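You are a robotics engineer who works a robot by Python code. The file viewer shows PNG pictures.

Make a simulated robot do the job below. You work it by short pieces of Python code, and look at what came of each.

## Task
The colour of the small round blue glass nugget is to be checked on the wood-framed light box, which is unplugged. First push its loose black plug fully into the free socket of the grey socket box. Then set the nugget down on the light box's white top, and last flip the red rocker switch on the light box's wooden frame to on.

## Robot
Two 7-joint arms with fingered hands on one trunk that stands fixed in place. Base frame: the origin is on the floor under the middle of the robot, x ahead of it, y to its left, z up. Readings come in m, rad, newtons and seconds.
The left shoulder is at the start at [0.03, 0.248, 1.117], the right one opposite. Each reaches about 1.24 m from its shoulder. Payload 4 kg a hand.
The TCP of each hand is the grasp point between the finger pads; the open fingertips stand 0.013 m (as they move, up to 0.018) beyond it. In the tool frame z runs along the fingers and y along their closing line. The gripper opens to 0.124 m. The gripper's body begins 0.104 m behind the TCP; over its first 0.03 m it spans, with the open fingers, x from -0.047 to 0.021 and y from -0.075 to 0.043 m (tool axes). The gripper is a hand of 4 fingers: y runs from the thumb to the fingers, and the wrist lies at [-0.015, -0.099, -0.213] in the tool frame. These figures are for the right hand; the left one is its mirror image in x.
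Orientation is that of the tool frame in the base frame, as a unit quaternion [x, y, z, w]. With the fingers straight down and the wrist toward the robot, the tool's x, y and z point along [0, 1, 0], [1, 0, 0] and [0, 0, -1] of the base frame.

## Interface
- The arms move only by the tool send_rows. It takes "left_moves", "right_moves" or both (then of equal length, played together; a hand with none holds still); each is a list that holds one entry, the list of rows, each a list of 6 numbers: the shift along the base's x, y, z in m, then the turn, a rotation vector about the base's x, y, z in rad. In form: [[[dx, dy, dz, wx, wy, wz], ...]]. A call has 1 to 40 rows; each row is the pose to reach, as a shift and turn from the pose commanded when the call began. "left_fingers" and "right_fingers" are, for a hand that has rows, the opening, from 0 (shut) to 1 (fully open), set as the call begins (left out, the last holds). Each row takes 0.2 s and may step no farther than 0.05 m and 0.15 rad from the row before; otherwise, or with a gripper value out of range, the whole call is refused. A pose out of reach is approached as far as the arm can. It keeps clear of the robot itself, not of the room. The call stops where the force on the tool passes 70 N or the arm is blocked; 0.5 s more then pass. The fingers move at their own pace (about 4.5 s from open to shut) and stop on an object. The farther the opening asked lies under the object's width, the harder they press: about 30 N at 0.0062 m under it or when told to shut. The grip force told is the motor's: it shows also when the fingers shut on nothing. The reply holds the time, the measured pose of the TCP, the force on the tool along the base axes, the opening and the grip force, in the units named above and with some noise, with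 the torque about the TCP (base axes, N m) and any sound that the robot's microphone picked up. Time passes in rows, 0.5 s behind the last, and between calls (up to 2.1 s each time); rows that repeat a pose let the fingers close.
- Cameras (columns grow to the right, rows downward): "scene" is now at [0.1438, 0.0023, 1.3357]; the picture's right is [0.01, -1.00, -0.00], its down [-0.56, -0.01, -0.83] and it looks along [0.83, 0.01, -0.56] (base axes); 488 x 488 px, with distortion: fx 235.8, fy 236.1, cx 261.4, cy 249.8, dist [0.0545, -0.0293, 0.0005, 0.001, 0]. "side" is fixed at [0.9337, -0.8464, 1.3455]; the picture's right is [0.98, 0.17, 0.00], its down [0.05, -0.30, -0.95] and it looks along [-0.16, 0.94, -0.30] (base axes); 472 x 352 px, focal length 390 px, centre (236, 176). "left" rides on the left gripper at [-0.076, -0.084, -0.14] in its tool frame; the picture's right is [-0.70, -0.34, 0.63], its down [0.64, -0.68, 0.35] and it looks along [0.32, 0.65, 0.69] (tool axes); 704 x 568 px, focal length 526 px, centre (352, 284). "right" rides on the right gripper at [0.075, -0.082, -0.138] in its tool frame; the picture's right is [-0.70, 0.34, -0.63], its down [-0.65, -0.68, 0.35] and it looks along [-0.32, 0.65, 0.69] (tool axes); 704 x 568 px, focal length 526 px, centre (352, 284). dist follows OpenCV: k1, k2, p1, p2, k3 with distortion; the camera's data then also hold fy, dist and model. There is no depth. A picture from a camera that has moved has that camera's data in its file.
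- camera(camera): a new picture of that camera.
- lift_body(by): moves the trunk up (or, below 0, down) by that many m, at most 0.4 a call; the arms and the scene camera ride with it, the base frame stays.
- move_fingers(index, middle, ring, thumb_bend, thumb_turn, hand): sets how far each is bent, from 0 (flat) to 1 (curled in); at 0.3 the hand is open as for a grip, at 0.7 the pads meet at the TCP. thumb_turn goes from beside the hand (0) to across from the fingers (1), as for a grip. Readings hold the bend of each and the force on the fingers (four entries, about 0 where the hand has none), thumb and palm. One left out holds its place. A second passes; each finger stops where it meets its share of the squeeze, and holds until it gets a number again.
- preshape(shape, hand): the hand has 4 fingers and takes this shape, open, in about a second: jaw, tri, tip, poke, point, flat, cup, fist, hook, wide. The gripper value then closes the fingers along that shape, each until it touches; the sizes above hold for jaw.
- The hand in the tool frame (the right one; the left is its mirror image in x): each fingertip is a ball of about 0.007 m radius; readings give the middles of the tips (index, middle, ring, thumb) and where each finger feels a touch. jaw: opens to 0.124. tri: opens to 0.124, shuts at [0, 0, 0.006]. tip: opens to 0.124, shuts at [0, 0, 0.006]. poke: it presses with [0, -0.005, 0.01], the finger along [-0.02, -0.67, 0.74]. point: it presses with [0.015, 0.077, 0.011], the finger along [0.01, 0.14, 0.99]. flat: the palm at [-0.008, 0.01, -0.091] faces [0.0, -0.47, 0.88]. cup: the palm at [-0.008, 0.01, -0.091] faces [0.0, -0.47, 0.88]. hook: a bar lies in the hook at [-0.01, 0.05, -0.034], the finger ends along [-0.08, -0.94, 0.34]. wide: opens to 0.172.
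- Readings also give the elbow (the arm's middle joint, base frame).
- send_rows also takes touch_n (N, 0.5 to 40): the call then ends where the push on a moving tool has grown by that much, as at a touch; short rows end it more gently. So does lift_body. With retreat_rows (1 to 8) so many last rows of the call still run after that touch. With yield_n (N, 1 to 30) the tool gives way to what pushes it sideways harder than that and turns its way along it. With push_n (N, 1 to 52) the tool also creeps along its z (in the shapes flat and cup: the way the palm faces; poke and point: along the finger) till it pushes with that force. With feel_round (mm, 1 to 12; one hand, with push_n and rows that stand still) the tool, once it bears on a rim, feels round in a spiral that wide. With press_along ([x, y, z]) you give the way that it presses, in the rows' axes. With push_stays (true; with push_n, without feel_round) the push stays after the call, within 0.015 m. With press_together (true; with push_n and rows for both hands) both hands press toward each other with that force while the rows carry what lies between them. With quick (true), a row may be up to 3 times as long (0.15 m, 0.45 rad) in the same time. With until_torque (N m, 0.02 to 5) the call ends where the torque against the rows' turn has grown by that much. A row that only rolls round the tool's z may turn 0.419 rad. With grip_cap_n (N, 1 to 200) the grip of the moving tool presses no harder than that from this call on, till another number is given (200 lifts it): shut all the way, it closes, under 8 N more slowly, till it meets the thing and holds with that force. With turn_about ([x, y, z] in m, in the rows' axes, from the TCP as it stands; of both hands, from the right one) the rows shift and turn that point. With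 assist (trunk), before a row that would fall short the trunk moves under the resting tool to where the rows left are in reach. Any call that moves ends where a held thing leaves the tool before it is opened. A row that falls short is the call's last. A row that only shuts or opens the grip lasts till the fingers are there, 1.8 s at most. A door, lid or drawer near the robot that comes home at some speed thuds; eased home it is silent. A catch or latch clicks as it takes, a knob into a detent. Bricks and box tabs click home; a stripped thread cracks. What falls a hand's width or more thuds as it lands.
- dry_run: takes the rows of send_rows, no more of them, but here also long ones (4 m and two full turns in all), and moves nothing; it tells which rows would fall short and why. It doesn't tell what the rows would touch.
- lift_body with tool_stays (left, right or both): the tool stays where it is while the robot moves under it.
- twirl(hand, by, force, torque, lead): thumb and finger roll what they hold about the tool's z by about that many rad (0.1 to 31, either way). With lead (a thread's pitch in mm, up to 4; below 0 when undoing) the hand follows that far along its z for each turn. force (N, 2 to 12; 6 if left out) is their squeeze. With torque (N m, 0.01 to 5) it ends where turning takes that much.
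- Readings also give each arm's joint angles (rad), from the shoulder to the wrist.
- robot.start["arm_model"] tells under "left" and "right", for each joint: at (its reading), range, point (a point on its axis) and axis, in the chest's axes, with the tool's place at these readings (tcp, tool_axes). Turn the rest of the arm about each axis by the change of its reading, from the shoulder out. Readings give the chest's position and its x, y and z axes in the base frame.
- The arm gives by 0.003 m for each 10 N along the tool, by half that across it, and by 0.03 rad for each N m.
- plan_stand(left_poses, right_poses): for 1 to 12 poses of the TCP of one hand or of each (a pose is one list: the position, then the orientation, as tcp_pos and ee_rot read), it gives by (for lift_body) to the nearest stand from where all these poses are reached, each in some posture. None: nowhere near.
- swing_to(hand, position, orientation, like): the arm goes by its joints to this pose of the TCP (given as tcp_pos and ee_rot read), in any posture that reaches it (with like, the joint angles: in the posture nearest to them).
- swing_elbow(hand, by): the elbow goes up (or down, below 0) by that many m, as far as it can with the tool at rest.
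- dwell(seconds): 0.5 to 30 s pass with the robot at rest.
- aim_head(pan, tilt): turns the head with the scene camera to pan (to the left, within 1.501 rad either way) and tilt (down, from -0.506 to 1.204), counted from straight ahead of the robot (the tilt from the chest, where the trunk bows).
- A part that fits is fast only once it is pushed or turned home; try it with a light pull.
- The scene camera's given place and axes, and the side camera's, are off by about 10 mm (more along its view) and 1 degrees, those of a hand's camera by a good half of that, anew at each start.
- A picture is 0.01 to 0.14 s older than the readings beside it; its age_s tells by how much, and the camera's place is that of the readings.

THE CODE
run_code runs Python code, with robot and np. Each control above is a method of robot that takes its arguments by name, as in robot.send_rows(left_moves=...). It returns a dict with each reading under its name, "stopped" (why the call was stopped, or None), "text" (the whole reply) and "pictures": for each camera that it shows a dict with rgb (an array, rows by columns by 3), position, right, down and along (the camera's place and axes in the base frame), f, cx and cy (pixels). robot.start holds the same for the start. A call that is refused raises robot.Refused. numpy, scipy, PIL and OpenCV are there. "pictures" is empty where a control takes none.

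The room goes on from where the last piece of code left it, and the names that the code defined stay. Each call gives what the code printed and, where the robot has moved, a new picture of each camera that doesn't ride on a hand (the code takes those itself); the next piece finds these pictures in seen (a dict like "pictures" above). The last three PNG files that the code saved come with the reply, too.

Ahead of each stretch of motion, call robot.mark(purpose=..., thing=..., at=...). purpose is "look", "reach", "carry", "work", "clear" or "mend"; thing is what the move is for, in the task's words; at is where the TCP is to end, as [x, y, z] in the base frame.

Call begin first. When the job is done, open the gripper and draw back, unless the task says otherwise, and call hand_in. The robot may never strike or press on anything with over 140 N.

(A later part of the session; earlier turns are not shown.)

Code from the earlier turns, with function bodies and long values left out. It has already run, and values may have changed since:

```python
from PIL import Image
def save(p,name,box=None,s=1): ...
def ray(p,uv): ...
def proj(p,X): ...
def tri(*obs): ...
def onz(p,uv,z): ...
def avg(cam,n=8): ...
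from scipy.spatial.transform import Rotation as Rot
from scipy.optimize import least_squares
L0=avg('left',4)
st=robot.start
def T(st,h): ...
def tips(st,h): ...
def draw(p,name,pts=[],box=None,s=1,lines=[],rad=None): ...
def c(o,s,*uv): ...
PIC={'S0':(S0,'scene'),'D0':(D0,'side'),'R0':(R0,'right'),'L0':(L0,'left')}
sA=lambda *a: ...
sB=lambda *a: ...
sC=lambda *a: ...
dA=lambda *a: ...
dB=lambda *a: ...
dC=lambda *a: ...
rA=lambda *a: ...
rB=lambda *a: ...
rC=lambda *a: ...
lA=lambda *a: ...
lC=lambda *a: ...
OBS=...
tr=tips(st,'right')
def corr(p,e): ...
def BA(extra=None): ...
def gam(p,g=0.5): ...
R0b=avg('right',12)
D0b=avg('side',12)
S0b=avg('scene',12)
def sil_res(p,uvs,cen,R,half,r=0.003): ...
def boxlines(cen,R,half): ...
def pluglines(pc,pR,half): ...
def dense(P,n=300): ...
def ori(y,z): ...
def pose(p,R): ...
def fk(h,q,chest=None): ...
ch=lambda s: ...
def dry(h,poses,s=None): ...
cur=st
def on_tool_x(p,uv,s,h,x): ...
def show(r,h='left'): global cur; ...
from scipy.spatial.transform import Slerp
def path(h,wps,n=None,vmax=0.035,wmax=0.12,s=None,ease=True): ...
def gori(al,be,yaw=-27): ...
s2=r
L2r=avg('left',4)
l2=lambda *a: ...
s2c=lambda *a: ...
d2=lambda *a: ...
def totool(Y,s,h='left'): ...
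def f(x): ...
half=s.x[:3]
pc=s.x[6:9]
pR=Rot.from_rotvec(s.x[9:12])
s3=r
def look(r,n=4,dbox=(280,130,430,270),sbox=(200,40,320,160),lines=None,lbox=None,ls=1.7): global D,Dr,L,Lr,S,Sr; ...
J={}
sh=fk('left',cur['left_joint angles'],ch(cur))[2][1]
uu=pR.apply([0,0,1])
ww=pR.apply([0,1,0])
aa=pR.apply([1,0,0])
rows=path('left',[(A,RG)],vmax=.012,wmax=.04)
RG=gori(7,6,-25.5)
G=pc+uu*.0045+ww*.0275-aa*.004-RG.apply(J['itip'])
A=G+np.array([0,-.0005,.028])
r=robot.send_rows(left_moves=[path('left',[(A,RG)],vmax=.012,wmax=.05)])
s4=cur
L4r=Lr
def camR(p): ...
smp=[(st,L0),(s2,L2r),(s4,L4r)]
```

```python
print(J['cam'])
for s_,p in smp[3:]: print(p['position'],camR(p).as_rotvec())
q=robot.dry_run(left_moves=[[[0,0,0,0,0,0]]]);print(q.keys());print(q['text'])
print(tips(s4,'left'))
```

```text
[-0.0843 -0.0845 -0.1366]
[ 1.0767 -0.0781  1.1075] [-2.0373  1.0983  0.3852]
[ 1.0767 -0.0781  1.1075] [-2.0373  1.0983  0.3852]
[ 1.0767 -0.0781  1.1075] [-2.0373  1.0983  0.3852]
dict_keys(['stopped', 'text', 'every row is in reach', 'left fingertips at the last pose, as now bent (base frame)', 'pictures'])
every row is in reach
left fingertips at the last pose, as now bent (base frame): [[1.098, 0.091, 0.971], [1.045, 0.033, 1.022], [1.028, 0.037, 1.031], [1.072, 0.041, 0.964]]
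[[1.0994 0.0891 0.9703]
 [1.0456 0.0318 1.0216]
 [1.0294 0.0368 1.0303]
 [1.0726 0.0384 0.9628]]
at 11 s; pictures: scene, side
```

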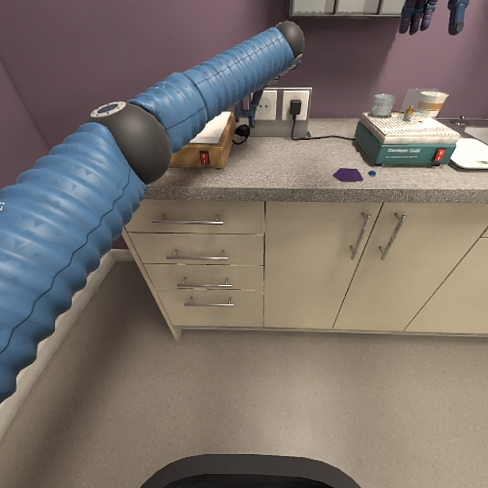

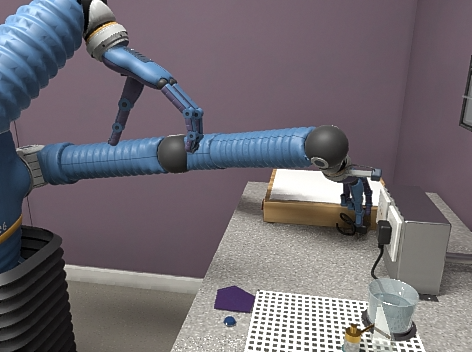

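```python
CT=np.mean([T(s_,'left')[1].inv().apply(p['position']-T(s_,'left')[0]) for s_,p in smp[:3]]+[[-.076,-.084,-.14]],0)
CR=Rot.concatenate([T(s_,'left')[1].inv()*camR(p) for s_,p in smp[:3]]).mean()
def fixT(s_,p):
    R=camR(p)*CR.inv();q=dict(s_);q['left_tcp_pos']=p['position']-R.apply(CT);q['left_ee_rot']=R.as_quat();return q
stf,s2f,s4f=fixT(st,L0),fixT(s2,L2r),fixT(s4,L4r)
tl=tips(stf,'left');t2=tips(s2f,'left');t4=tips(s4f,'left')
PIC.update({'L4':(L4r,'left'),'S4':(Sr,'scene'),'D4':(Dr,'side')})
s4c=lambda *a:c((200,40),7,*a)
CTRL=[('R0',tr[0],rC(333,392)),('R0',tr[1],rC(464,514)),('R0',tr[2],rC(624,606)),
('L0',tl[0],lC(672,451)),('L0',tl[1],lC(539,581)),('L0',tl[2],lC(363,678)),
('S0',tl[0],sC(302,404)),('S0',tl[1],sC(283,404)),('S0',tl[2],sC(262,398)),('S0',tl[3],sC(177,432)),
('S0',tr[0],sC(1115,313)),('S0',tr[1],sC(1138,314)),('S0',tr[2],sC(1165,306)),('S0',tr[3],sC(1220,318)),
('D0',tr[3],dC(122,327)),('D0',tl[3],dC(968,453)),('D0',tl[0],dC(1263,470)),('D0',tr[2],dC(675,331)),
('L2',t2[0],l2(560,597)),('L2',t2[3],l2(688,876)),('S2',t2[0],s2c(302,523)),('S2',t2[3],s2c(441,600)),('D2',t2[0],d2(585,451)),('D2',t2[3],d2(522,565)),
('L4',t4[0],l2(542,480)),('L4',t4[3],l2(625,688)),('D4',t4[0],d2(619,576)),('D4',t4[3],d2(556,651))]
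OBS['holeL']['L4']=l2(706,457);OBS['holeR']['L4']=l2(803,501);OBS['wBL']['L4']=l2(288,167)
OBS['holeL']['S4']=s4c(425,464);OBS['holeR']['S4']=s4c(464,464)
E,X,s=BA();print(np.sqrt(np.mean(s.fun**2)),np.abs(s.fun).max())
for k in E: print(k,E[k])
for k in ('holeL','holeR','nug','ftFR','wFR','cFL','sbBL','sbBR','wBL','wFL'): print(k,X[k])
L2=corr(L2r,E['left']);L4=corr(L4r,E['left']);Sc=corr(S0b,E['scene']);Dc=corr(D0b,E['side']);Rc=corr(R0b,E['right'])
s=least_squares(f,np.r_[half,1.1,-.103,1.008,pc,pR.as_rotvec(),.004],x_scale=[.01]*9+[1]*3+[.01]);print(s.x)
half=s.x[:3];pc=s.x[6:9];pR=Rot.from_rotvec(s.x[9:12]);prad=s.x[12];pc_other=s.x[3:6]
uu=pR.apply([0,0,1]);ww=pR.apply([0,1,0]);aa=pR.apply([1,0,0])
print('wall bottom',onz(L2,c((310,370),5,860,95),.917),onz(L4,l2(340,960),.917),onz(L4,l2(667,497),.917))
print('tips in plug frame',pR.inv().apply(t4[[0,3]]-pc))
tt,RR=T(s4f,'left')
G=pc+uu*.0045+ww*.0272-aa*.004-RR.apply(J['itip']);print(G,G-tt,'DIP',G+RR.apply(J['DIP']))
```

```text
0.5843529994376043 2.0545792706346333
scene [ 0.0083 -0.0101 -0.0123 -0.0031  0.0009 -0.014 ]
side [ 0.0001 -0.0035  0.0041 -0.0028 -0.0021 -0.0047]
right [-0.0022  0.002  -0.0141  0.0017  0.0128  0.0006]
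left [ 0.0076 -0.0038  0.0007  0.004   0.0065 -0.0039]
holeL [1.1099 0.0116 1.0091]
holeR [ 1.11   -0.0075  1.0088]
nug [ 0.8266 -0.298   0.9117]
ftFR [0.8391 0.1033 0.976 ]
wFR [0.8532 0.1184 0.9777]
cFL [0.747  0.4478 0.9102]
sbBL [1.1211 0.0521 0.9113]
sbBR [ 1.1211 -0.1544  0.9122]
wBL [1.1643 0.3904 0.9791]
wFL [0.8516 0.389  0.9787]
[ 0.0112  0.0175  0.0192  1.0982 -0.1026  1.0085  1.0821  0.0691  0.9405  0.366   1.5791 -0.3913  0.0043]
wall bottom [1.1202 0.106  0.917 ] [0.9603 0.1032 0.917 ] [1.1189 0.1044 0.917 ]
tips in plug frame [[-0.031   0.024   0.0044]
 [-0.022  -0.0332  0.0045]]
[1.0653 0.0394 0.9411] [ 0.0004  0.0027 -0.0271] DIP [1.0977 0.0948 0.9658]
at 11 s; pictures: none, as the robot has not moved
```

```python
d=G-tt
rows=[[d[0]*a,d[1]*a,d[2]*b,0,0,0] for a,b in [(.4,.08),(.8,.22),(1,.4),(1,.58),(1,.76),(1,.9),(1,1)]]
r=robot.send_rows(left_moves=[[list(map(float,x)) for x in rows]],touch_n=4);show(r)
def look(r,n=4,dbox=(280,130,430,270),sbox=(200,40,320,160),lines=None,lbox=None,ls=1.7):
    global D,L,S,Dr,Lr,Sr,cur
    Dr=avg('side',n);Lr=avg('left',max(2,n//2));Sr=avg('scene',n)
    D=corr(Dr,E['side']);L=corr(Lr,E['left']);S=corr(Sr,E['scene'])
    cur=r=fixT(r,Lr);print('tcp by camera',r['left_tcp_pos'],r['left_ee_rot'])
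    lines=pluglines(pc,pR,half) if lines is None else (lines() if callable(lines) else lines)
    draw(gam(D,.7),'a.png',tips(r,'left')[[0,3]],dbox,7,lines,rad=.007)
    draw(gam(L,.6),'b.png',tips(r,'left')[[0,3]],lbox,ls,lines,rad=.007)
    draw(gam(S,.7),'c.png',tips(r,'left')[[0,3]],sbox,7,lines,rad=.007)
look(r,lbox=(180,180,480,480),ls=3.5)
print('tips in plug frame',pR.inv().apply(tips(cur,'left')[[0,3]]-pc))
```

```text
t 12.5 stopped None
  left_tcp_pos: [1.0656, 0.04, 0.9419]
  left_ee_rot: [0.217, 0.973, 0.036, 0.071]
  left_wrist_force: [0.2, 0.2, 0.9]
  left_moment: [0.02, -0.01, 0.04]
  left_grip_width: 0.0423
  left_gripper_force: 0.1
  left_shape: fingers
  left_bend: [0.35, 0.93, 0.95, 0.75, 1.0]
  left_finger forces: [0.1, 0.0, 0.1, 0.0, 0.0, 0.1]
  left_fingertips: [[-0.0083, 0.061, 0.0048], [0.0091, -0.0081, -0.0563], [0.0244, -0.0114, -0.0663], [-0.005, 0.0032, 0.0061]]
  left_joint angles: [1.951, 0.002, -1.449, 0.656, 0.784, -1.758, 1.689]
  left_elbow: [0.5722, 0.2129, 1.0652]
  left joints allow a turn about the tool's z of: [2.618, -0.175]
  trunk travel left (down, up): [-0.158, 0.32]
  chest position: [0.0286, -0.0035, 0.9947]
  chest axes: [[0.9687, 0.0007, -0.2483], [0.0, 1.0, 0.0026], [0.2483, -0.0026, 0.9687]]
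tcp by camera [1.0657 0.0403 0.941 ] [0.217  0.9728 0.0373 0.0716]
tips in plug frame [[-0.004   0.0282  0.0046]
 [ 0.0052 -0.029   0.0046]]
at 12 s; pictures: scene, side, a.png, b.png, c.png
```

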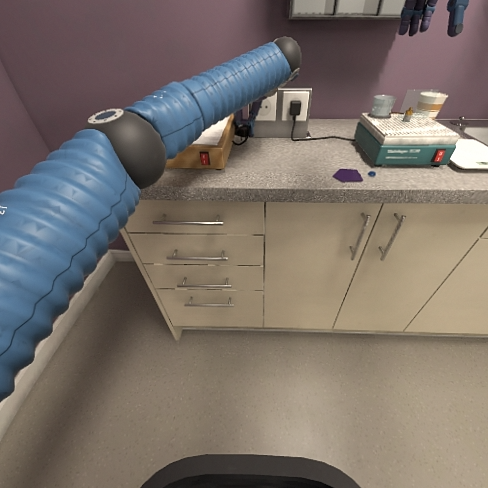

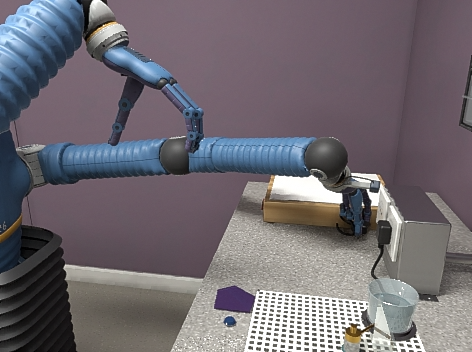

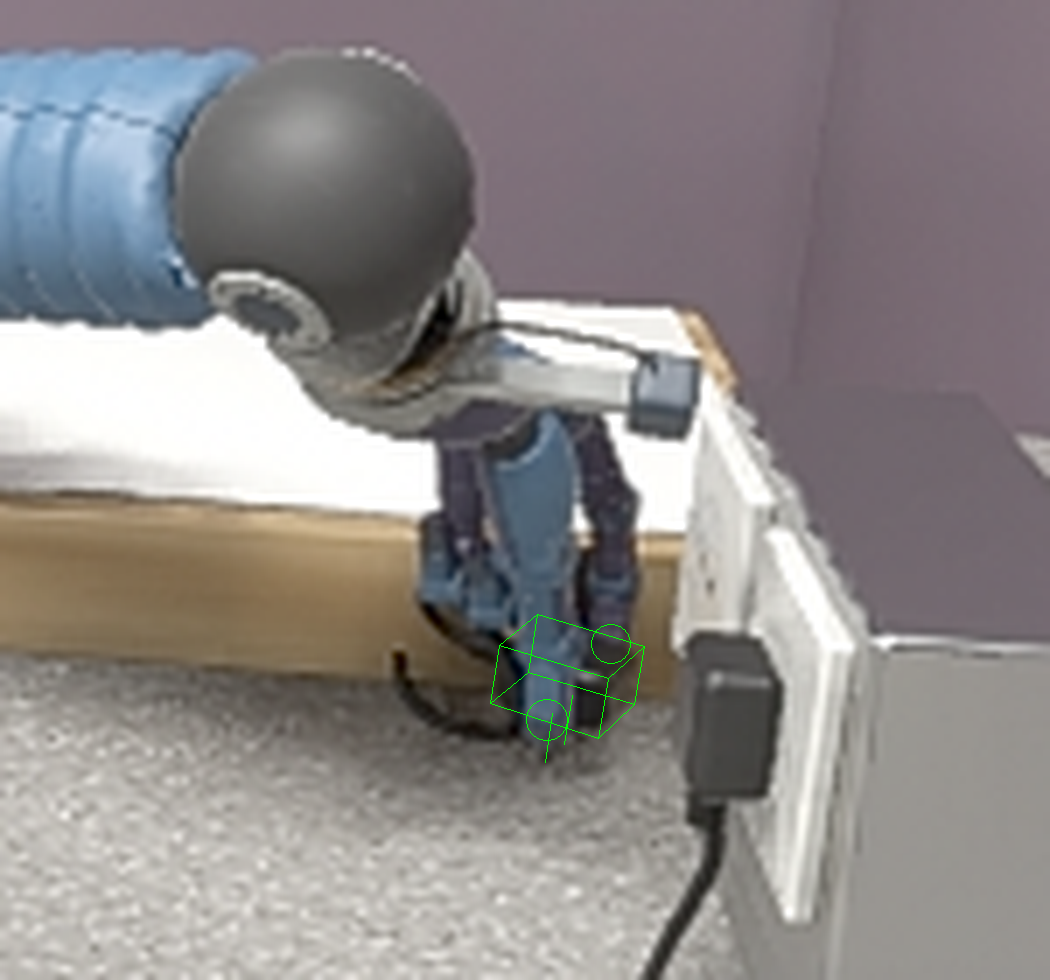

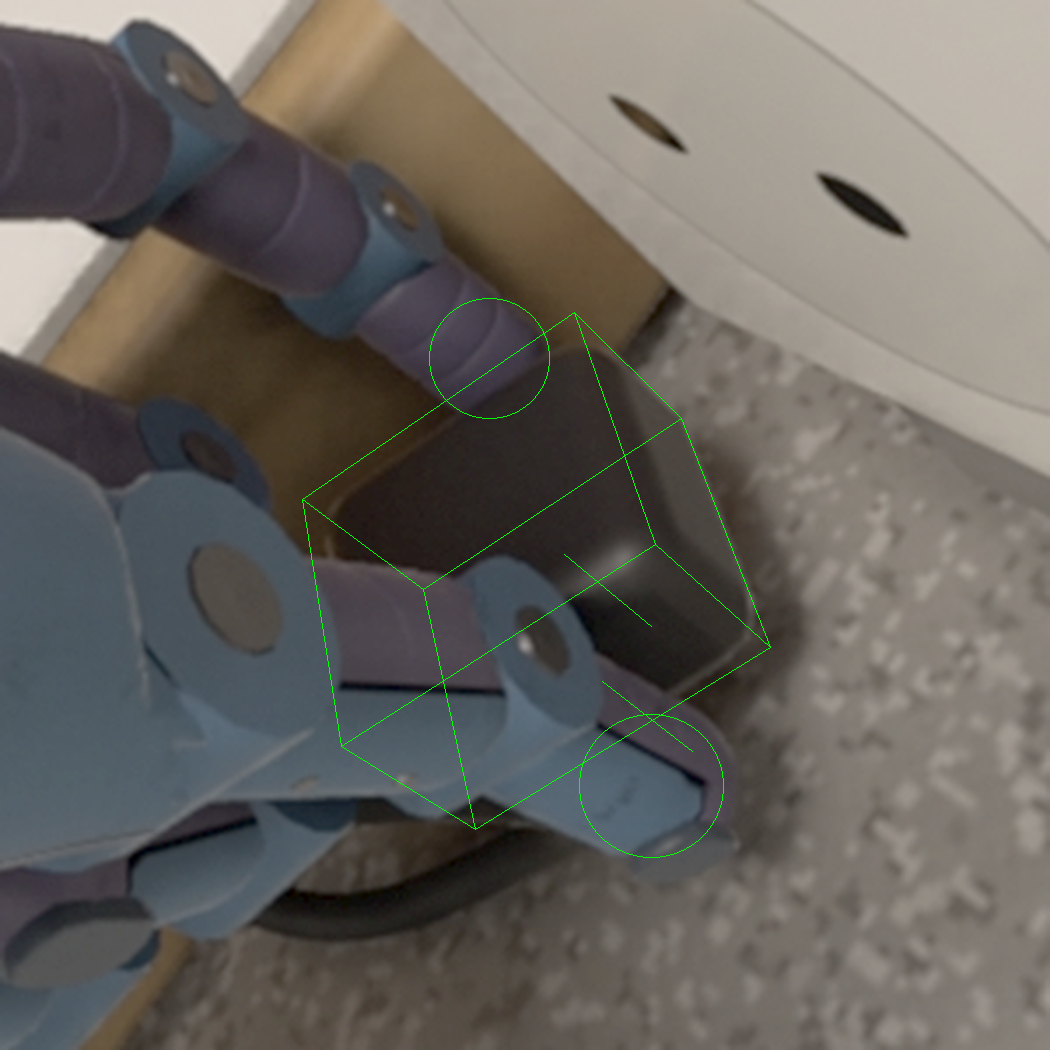

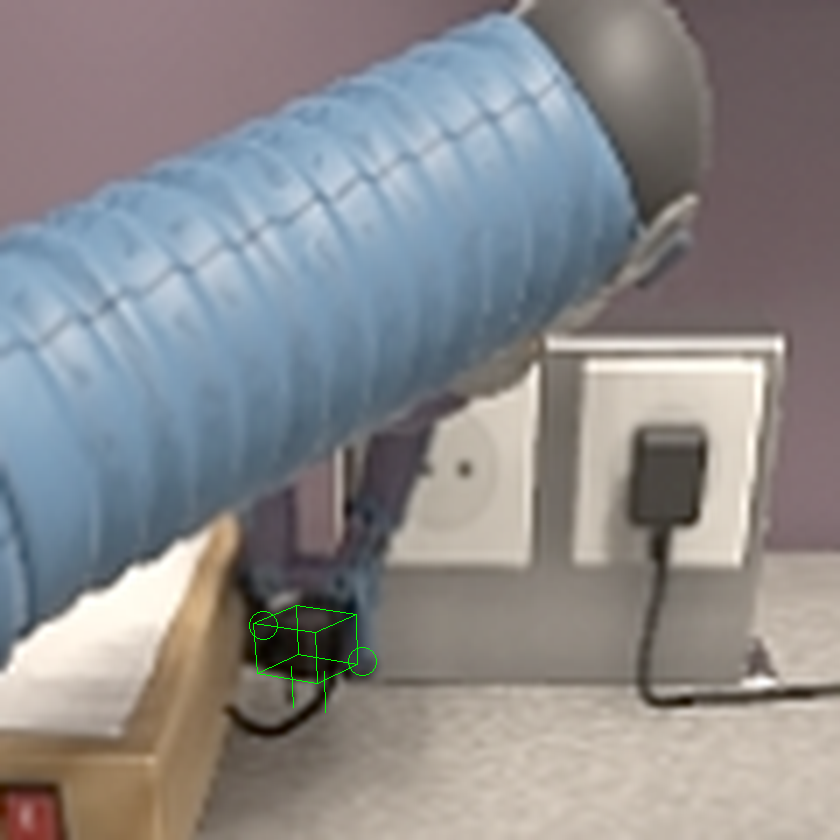

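```python
s5=cur;L5r=Lr
r=robot.move_fingers(index=0.44,thumb_bend=0.80,hand='left');show(r)
look(r,lbox=(180,180,480,480),ls=3.5)
print('tips in plug frame',pR.inv().apply(tips(cur,'left')[[0,3]]-pc))
```

```text
t 13.5 stopped None
  left_tcp_pos: [1.0656, 0.0399, 0.9416]
  left_ee_rot: [0.217, 0.973, 0.036, 0.071]
  left_wrist_force: [-0.8, 0.2, -0.5]
  left_mean force: [-0.12, -0.09, 0.26]
  left_moment: [0.02, 0.01, 0.04]
  left_grip_width: 0.0304
  left_gripper_force: 14.6
  left_shape: fingers
  left_bend: [0.37, 0.93, 0.95, 0.79, 1.0]
  left_finger forces: [14.1, 0.1, 0.0, 0.1, 14.6, 0.1]
  left_fingertips: [[-0.0089, 0.0594, 0.0035], [0.0091, -0.0081, -0.0563], [0.0236, -0.0104, -0.0672], [-0.0074, 0.0137, 0.0048]]
  left_touch: [[-0.0082, 0.0547, 0.0038], -, -, [-0.0071, 0.0191, 0.0053]]
  left_joint angles: [1.951, 0.002, -1.449, 0.656, 0.785, -1.758, 1.689]
  left_elbow: [0.5722, 0.2129, 1.0652]
  trunk travel left (down, up): [-0.158, 0.32]
  chest position: [0.0286, -0.0036, 0.9947]
  chest axes: [[0.9687, 0.0007, -0.2484], [0.0, 1.0, 0.0027], [0.2484, -0.0026, 0.9687]]
tcp by camera [1.0657 0.0401 0.9407] [0.2169 0.9729 0.0369 0.0714]
tips in plug frame [[-0.0048  0.0262  0.0052]
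 [ 0.0025 -0.0189  0.0063]]
at 14 s; pictures: scene, side, a.png, b.png, c.png
```

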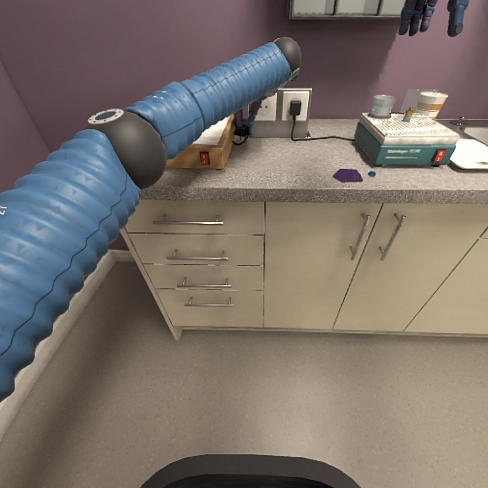

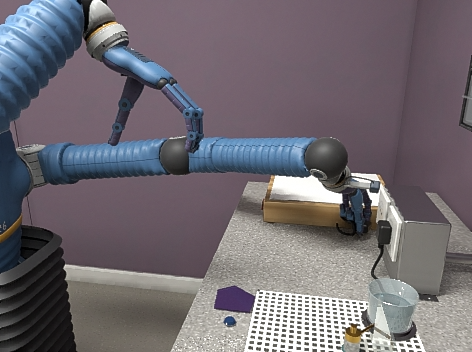

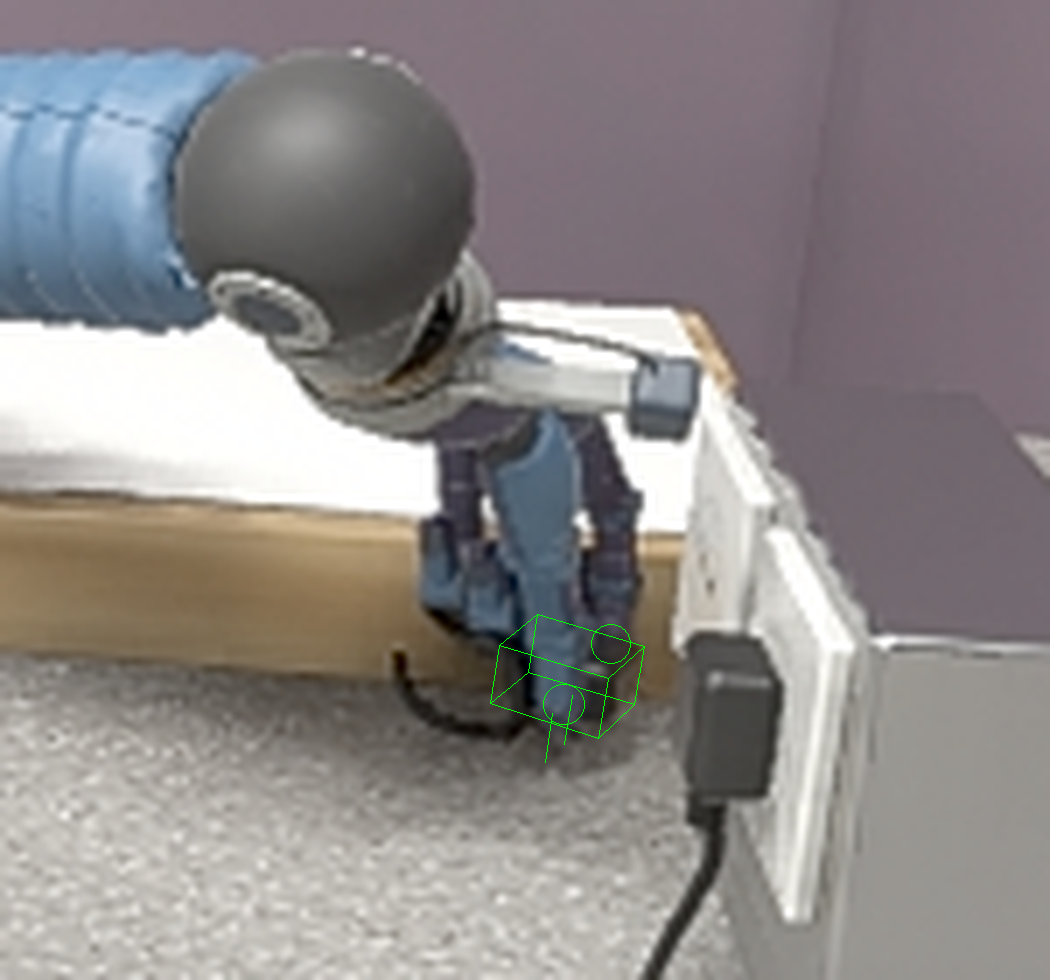

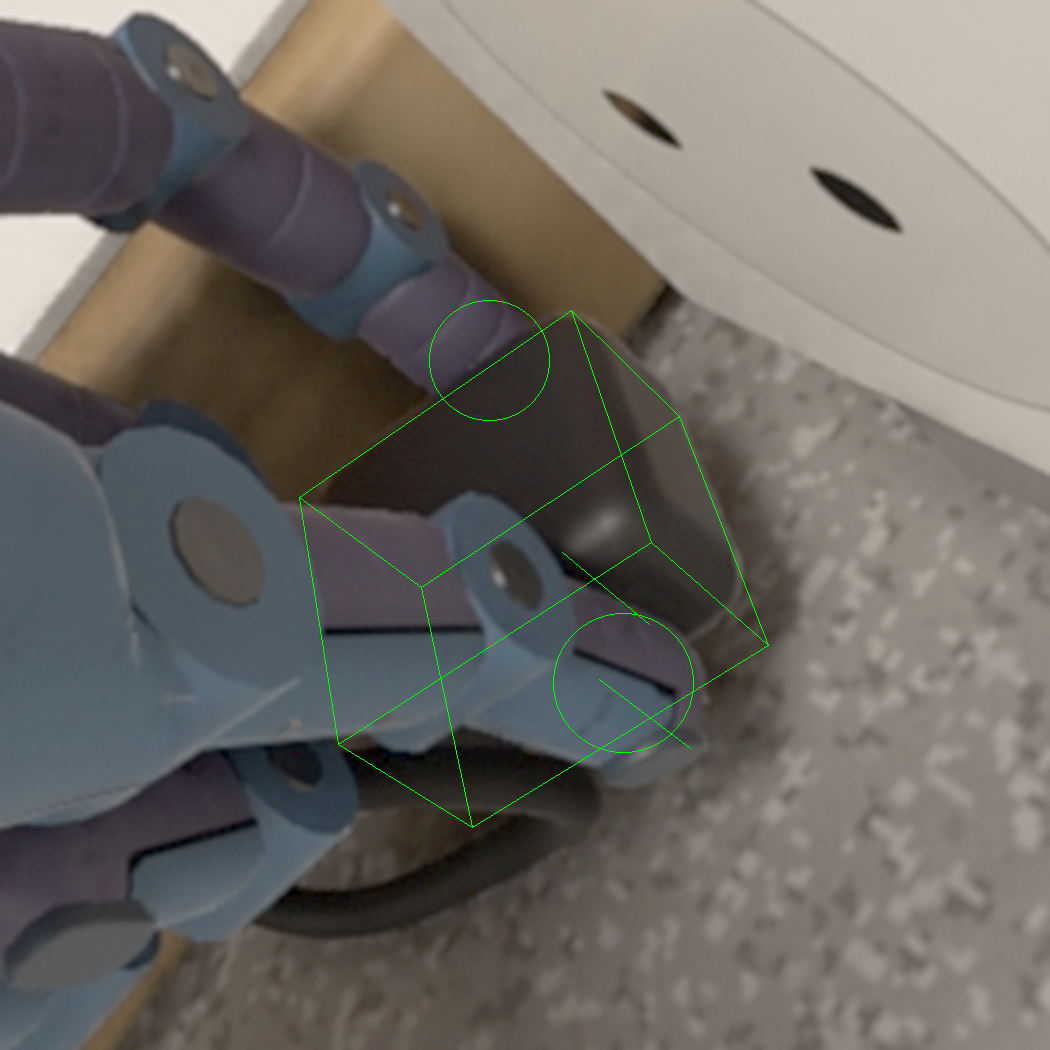

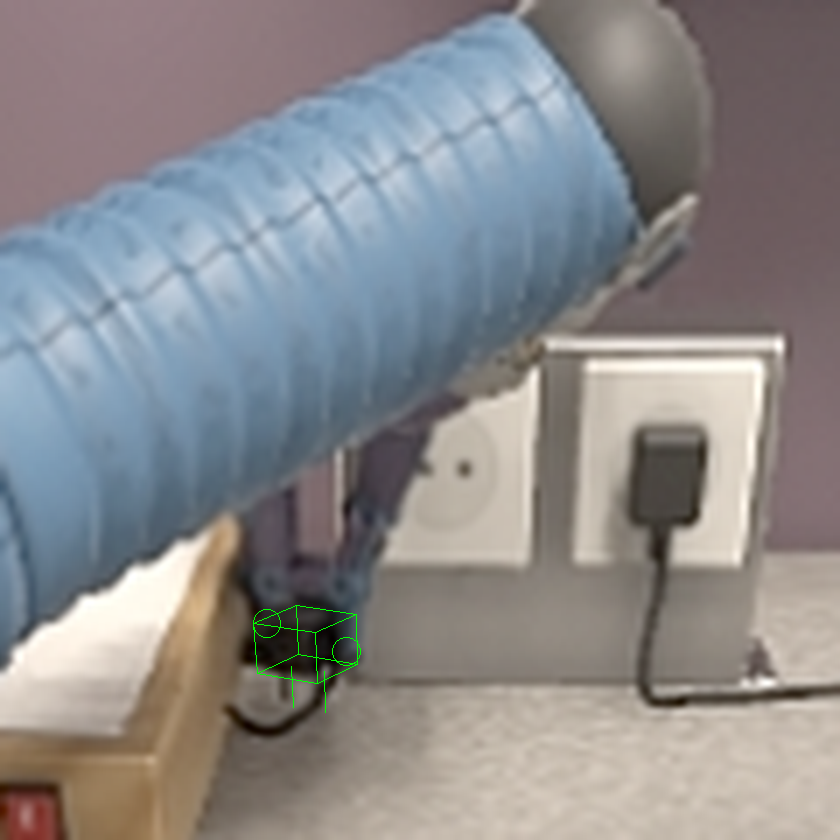

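```python
s6=cur;L6r=Lr
o6=[c((180,180),3.5,*x) for x in [(570,314),(520,336),(470,368),(400,415),(345,462),(610,335),(655,385),(690,450),(720,530),(742,592),(715,622)]]
tt,RR=T(cur,'left')
tch=tt+RR.apply(np.array([[-0.0082, 0.0547, 0.0038],[-0.0071, 0.0191, 0.0053]]))
def g(x):
    R2=Rot.from_rotvec(x[3:])*pR;q=R2.inv().apply(tch-x[:3])
    return list(sil_res(L,o6,x[:3],R2,half,prad))+[(q[0,1]+q[1,1])/.001]+list((x[:3]-pc)/.005)+list(x[3:]/.15)
s=least_squares(g,np.r_[pc,0,0,0],x_scale=[.01]*3+[1]*3);print(s.x,s.fun)
pc6=s.x[:3];pR6=Rot.from_rotvec(s.x[3:])*pR
hp=RR.inv().apply(pc6-tt);hR=RR.inv()*pR6;print(hp,hR.as_matrix())
draw(gam(L,.5),'a.png',[],(180,180,480,480),3.5,pluglines(pc6,pR6,half))
def tool_for(pcen,Rp):
    R=Rp*hR.inv();return np.array(pcen)-R.apply(hp),R
SOCK=(X['holeL']+X['holeR'])/2;print(SOCK)
sl=Slerp([0,1],Rot.concatenate([pR6,Rot.identity()]))
wps=[tool_for(pc6+[-.002,-.006,.018],pR6),tool_for([1.068,.04,.995],sl(.25)),tool_for([1.055,.006,1.014],sl(.93))]
for p,R in wps+[tool_for([1.098,.002,1.009],Rot.identity())]:
    print(p,'wrist',p+R.apply(J['wrist']),np.linalg.norm(p+R.apply(J['wrist'])-sh),'cam',p+R.apply(J['cam']))
rows=path('left',wps,vmax=.007,wmax=.08);print(len(rows))
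print(robot.dry_run(left_moves=[rows])['text'])
```

```text
[1.0846 0.0722 0.9402 0.0419 0.0002 0.0265] [-0.4051  0.0579  0.6556  0.9752 -1.1412  0.7872 -0.4707  0.3016 -0.6672  0.4494  0.1011  0.2003  0.505   0.607  -0.0607  0.2796  0.0011  0.1767]
[-0.0031  0.0368  0.0047] [[ 0.1774 -0.0095 -0.9841]
 [-0.0894  0.9957 -0.0257]
 [ 0.9801  0.0925  0.1758]]
[1.1099 0.0021 1.009 ]
[1.0637 0.0341 0.9587] wrist [ 0.976  -0.0576  1.1569] 0.978008083427989 cam [ 1.0829 -0.0839  1.0952]
[1.0525 0.0063 0.9917] wrist [ 0.9004 -0.0787  1.1499] 0.9136840877786547 cam [ 1.0243 -0.0986  1.137 ]
[ 1.053  -0.031   1.0102] wrist [ 0.8485 -0.1436  0.9799] 0.877608587494471 cam [ 0.917  -0.1255  1.0843]
[ 1.0972 -0.0351  1.0061] wrist [ 0.9    -0.1536  0.9564] 0.9286993834596158 cam [ 0.956  -0.1311  1.0672]
32
every row is in reach
left fingertips at the last pose, as now bent (base frame): [[1.052, 0.03, 1.021], [0.998, -0.041, 0.999], [0.988, -0.043, 0.983], [1.055, -0.015, 1.019]]
at 14 s; pictures: scene, side, a.png
```

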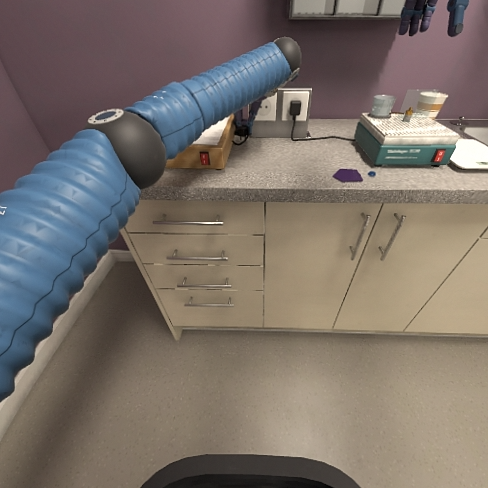

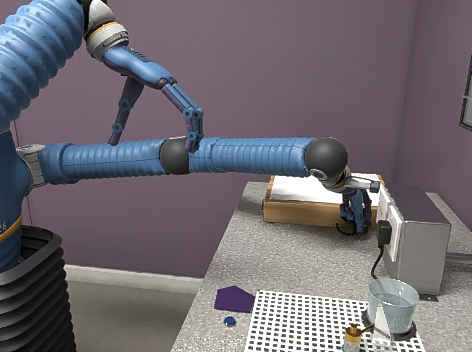

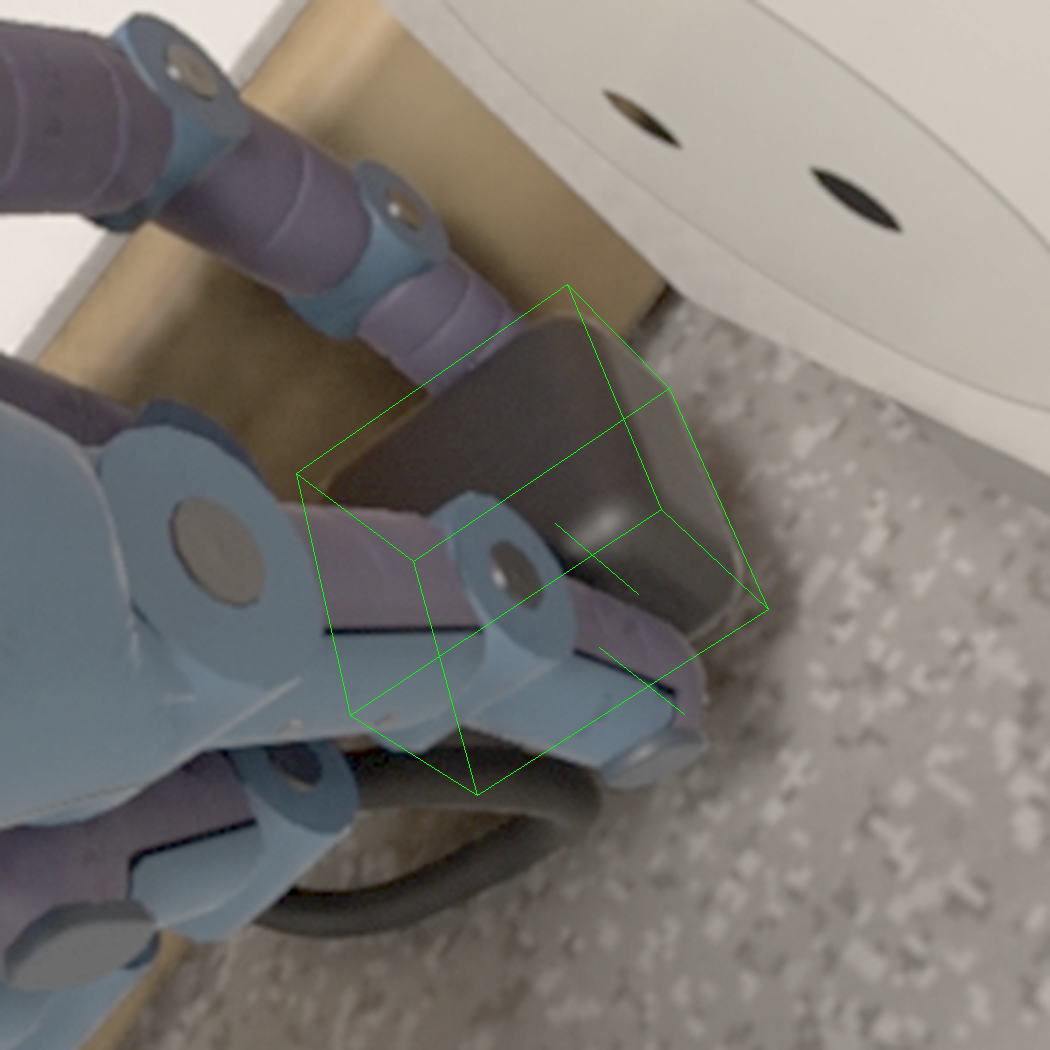

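```python
wps=[tool_for(pc6+[-.002,-.007,.018],pR6),tool_for([1.068,.04,.992],sl(.25)),tool_for([1.056,.008,1.010],sl(.80))]
rows=path('left',wps,vmax=.008,wmax=.09);print(len(rows))
robot.mark(purpose='carry',thing='loose black plug',at=[1.075,-0.035,1.006])
r=robot.send_rows(left_moves=[rows],touch_n=8);show(r)
def held():
    t,R=T(cur,'left');return t+R.apply(hp),R*hR
hl=lambda:pluglines(*held(),half)
look(r,lbox=(180,180,480,480),ls=3.5,lines=hl)
```

```text
25
t 19.6 stopped None
  left_tcp_pos: [1.05, -0.0269, 1.0058]
  left_ee_rot: [0.016, 0.756, 0.03, 0.653]
  left_wrist_force: [0.5, 2.4, -1.4]
  left_moment: [-0.01, 0.04, 0.0]
  left_grip_width: 0.0304
  left_gripper_force: 15.7
  left_shape: fingers
  left_bend: [0.35, 0.93, 0.95, 0.88, 1.0]
  left_finger forces: [15.9, 0.1, 0.0, 0.0, 14.6, 0.0]
  left_fingertips: [[-0.0101, 0.0618, 0.0045], [0.0094, -0.0092, -0.0562], [0.0236, -0.0104, -0.0672], [-0.0063, 0.0166, 0.0047]]
  left_touch: [[-0.0103, 0.0584, 0.0029], -, -, [-0.0062, 0.0213, 0.0058]]
  left_joint angles: [1.777, 0.131, -1.428, 1.234, -0.035, -1.772, 2.902]
  left_elbow: [0.5781, 0.2793, 0.9696]
  left joints allow a turn about the tool's z of: [3.491, -1.047]
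  trunk travel left (down, up): [-0.158, 0.32]
  chest position: [0.0282, -0.0035, 0.9932]
  chest axes: [[0.9681, 0.0006, -0.2504], [0.0, 1.0, 0.0024], [0.2504, -0.0023, 0.9681]]
tcp by camera [ 1.0518 -0.027   1.0056] [0.0167 0.7553 0.0301 0.6544]
at 20 s; pictures: scene, side, a.png, b.png, c.png
```

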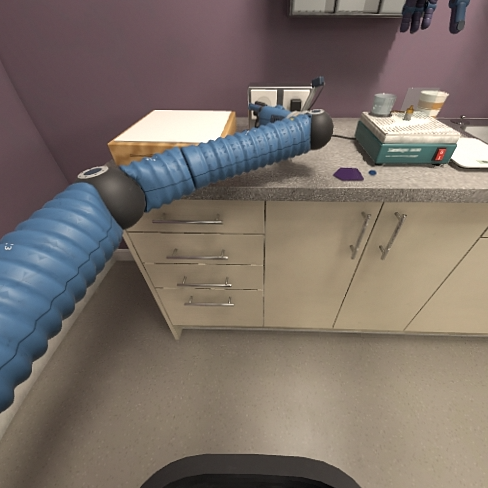

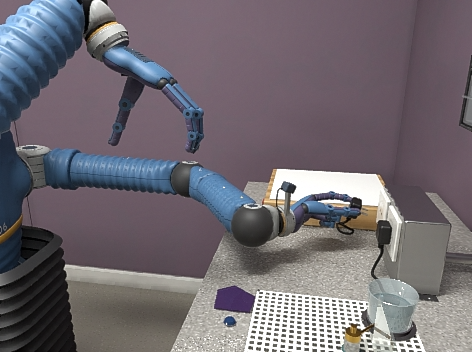

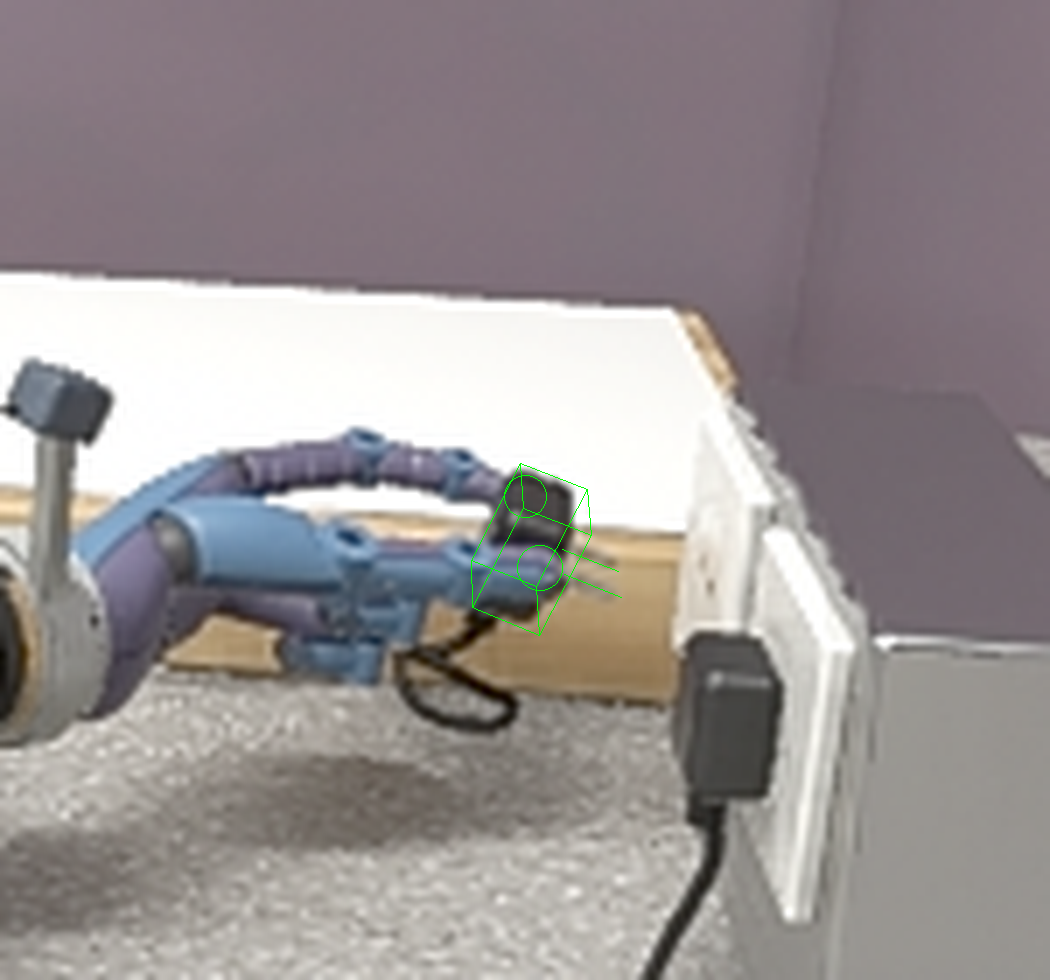

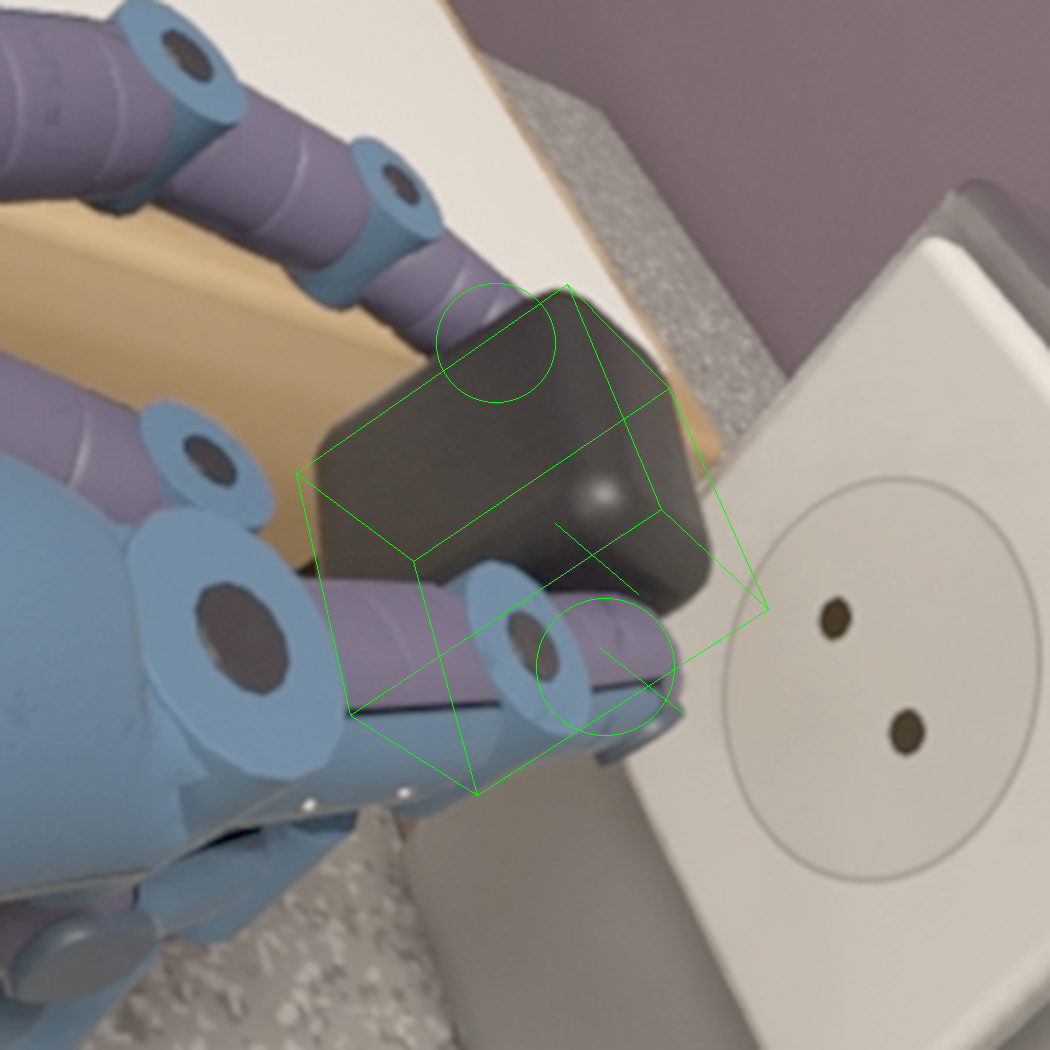

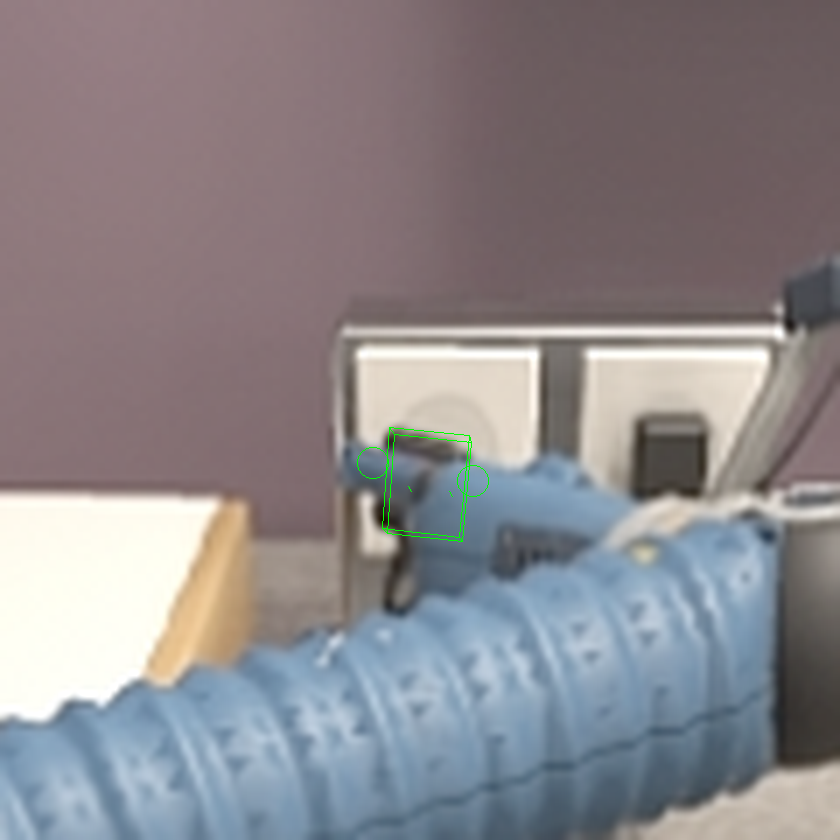

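```python
s7=cur;L7r=Lr
D7r=avg('side',12);D7=corr(D7r,E['side']);L7=L;S7=S
R7r=avg('right',4);R7=corr(R7r,E['right'])
save(gam(D7,.6),'a.png',(325,185,390,245),18)
Image.fromarray(np.hstack([gam(L7,.7)['rgb'],gam(R7,.7)['rgb']])).save('b.png')
save(gam(S7,.6),'c.png',(235,90,285,140),18)
```

```text
at 20 s; pictures: a.png, b.png, c.png
```

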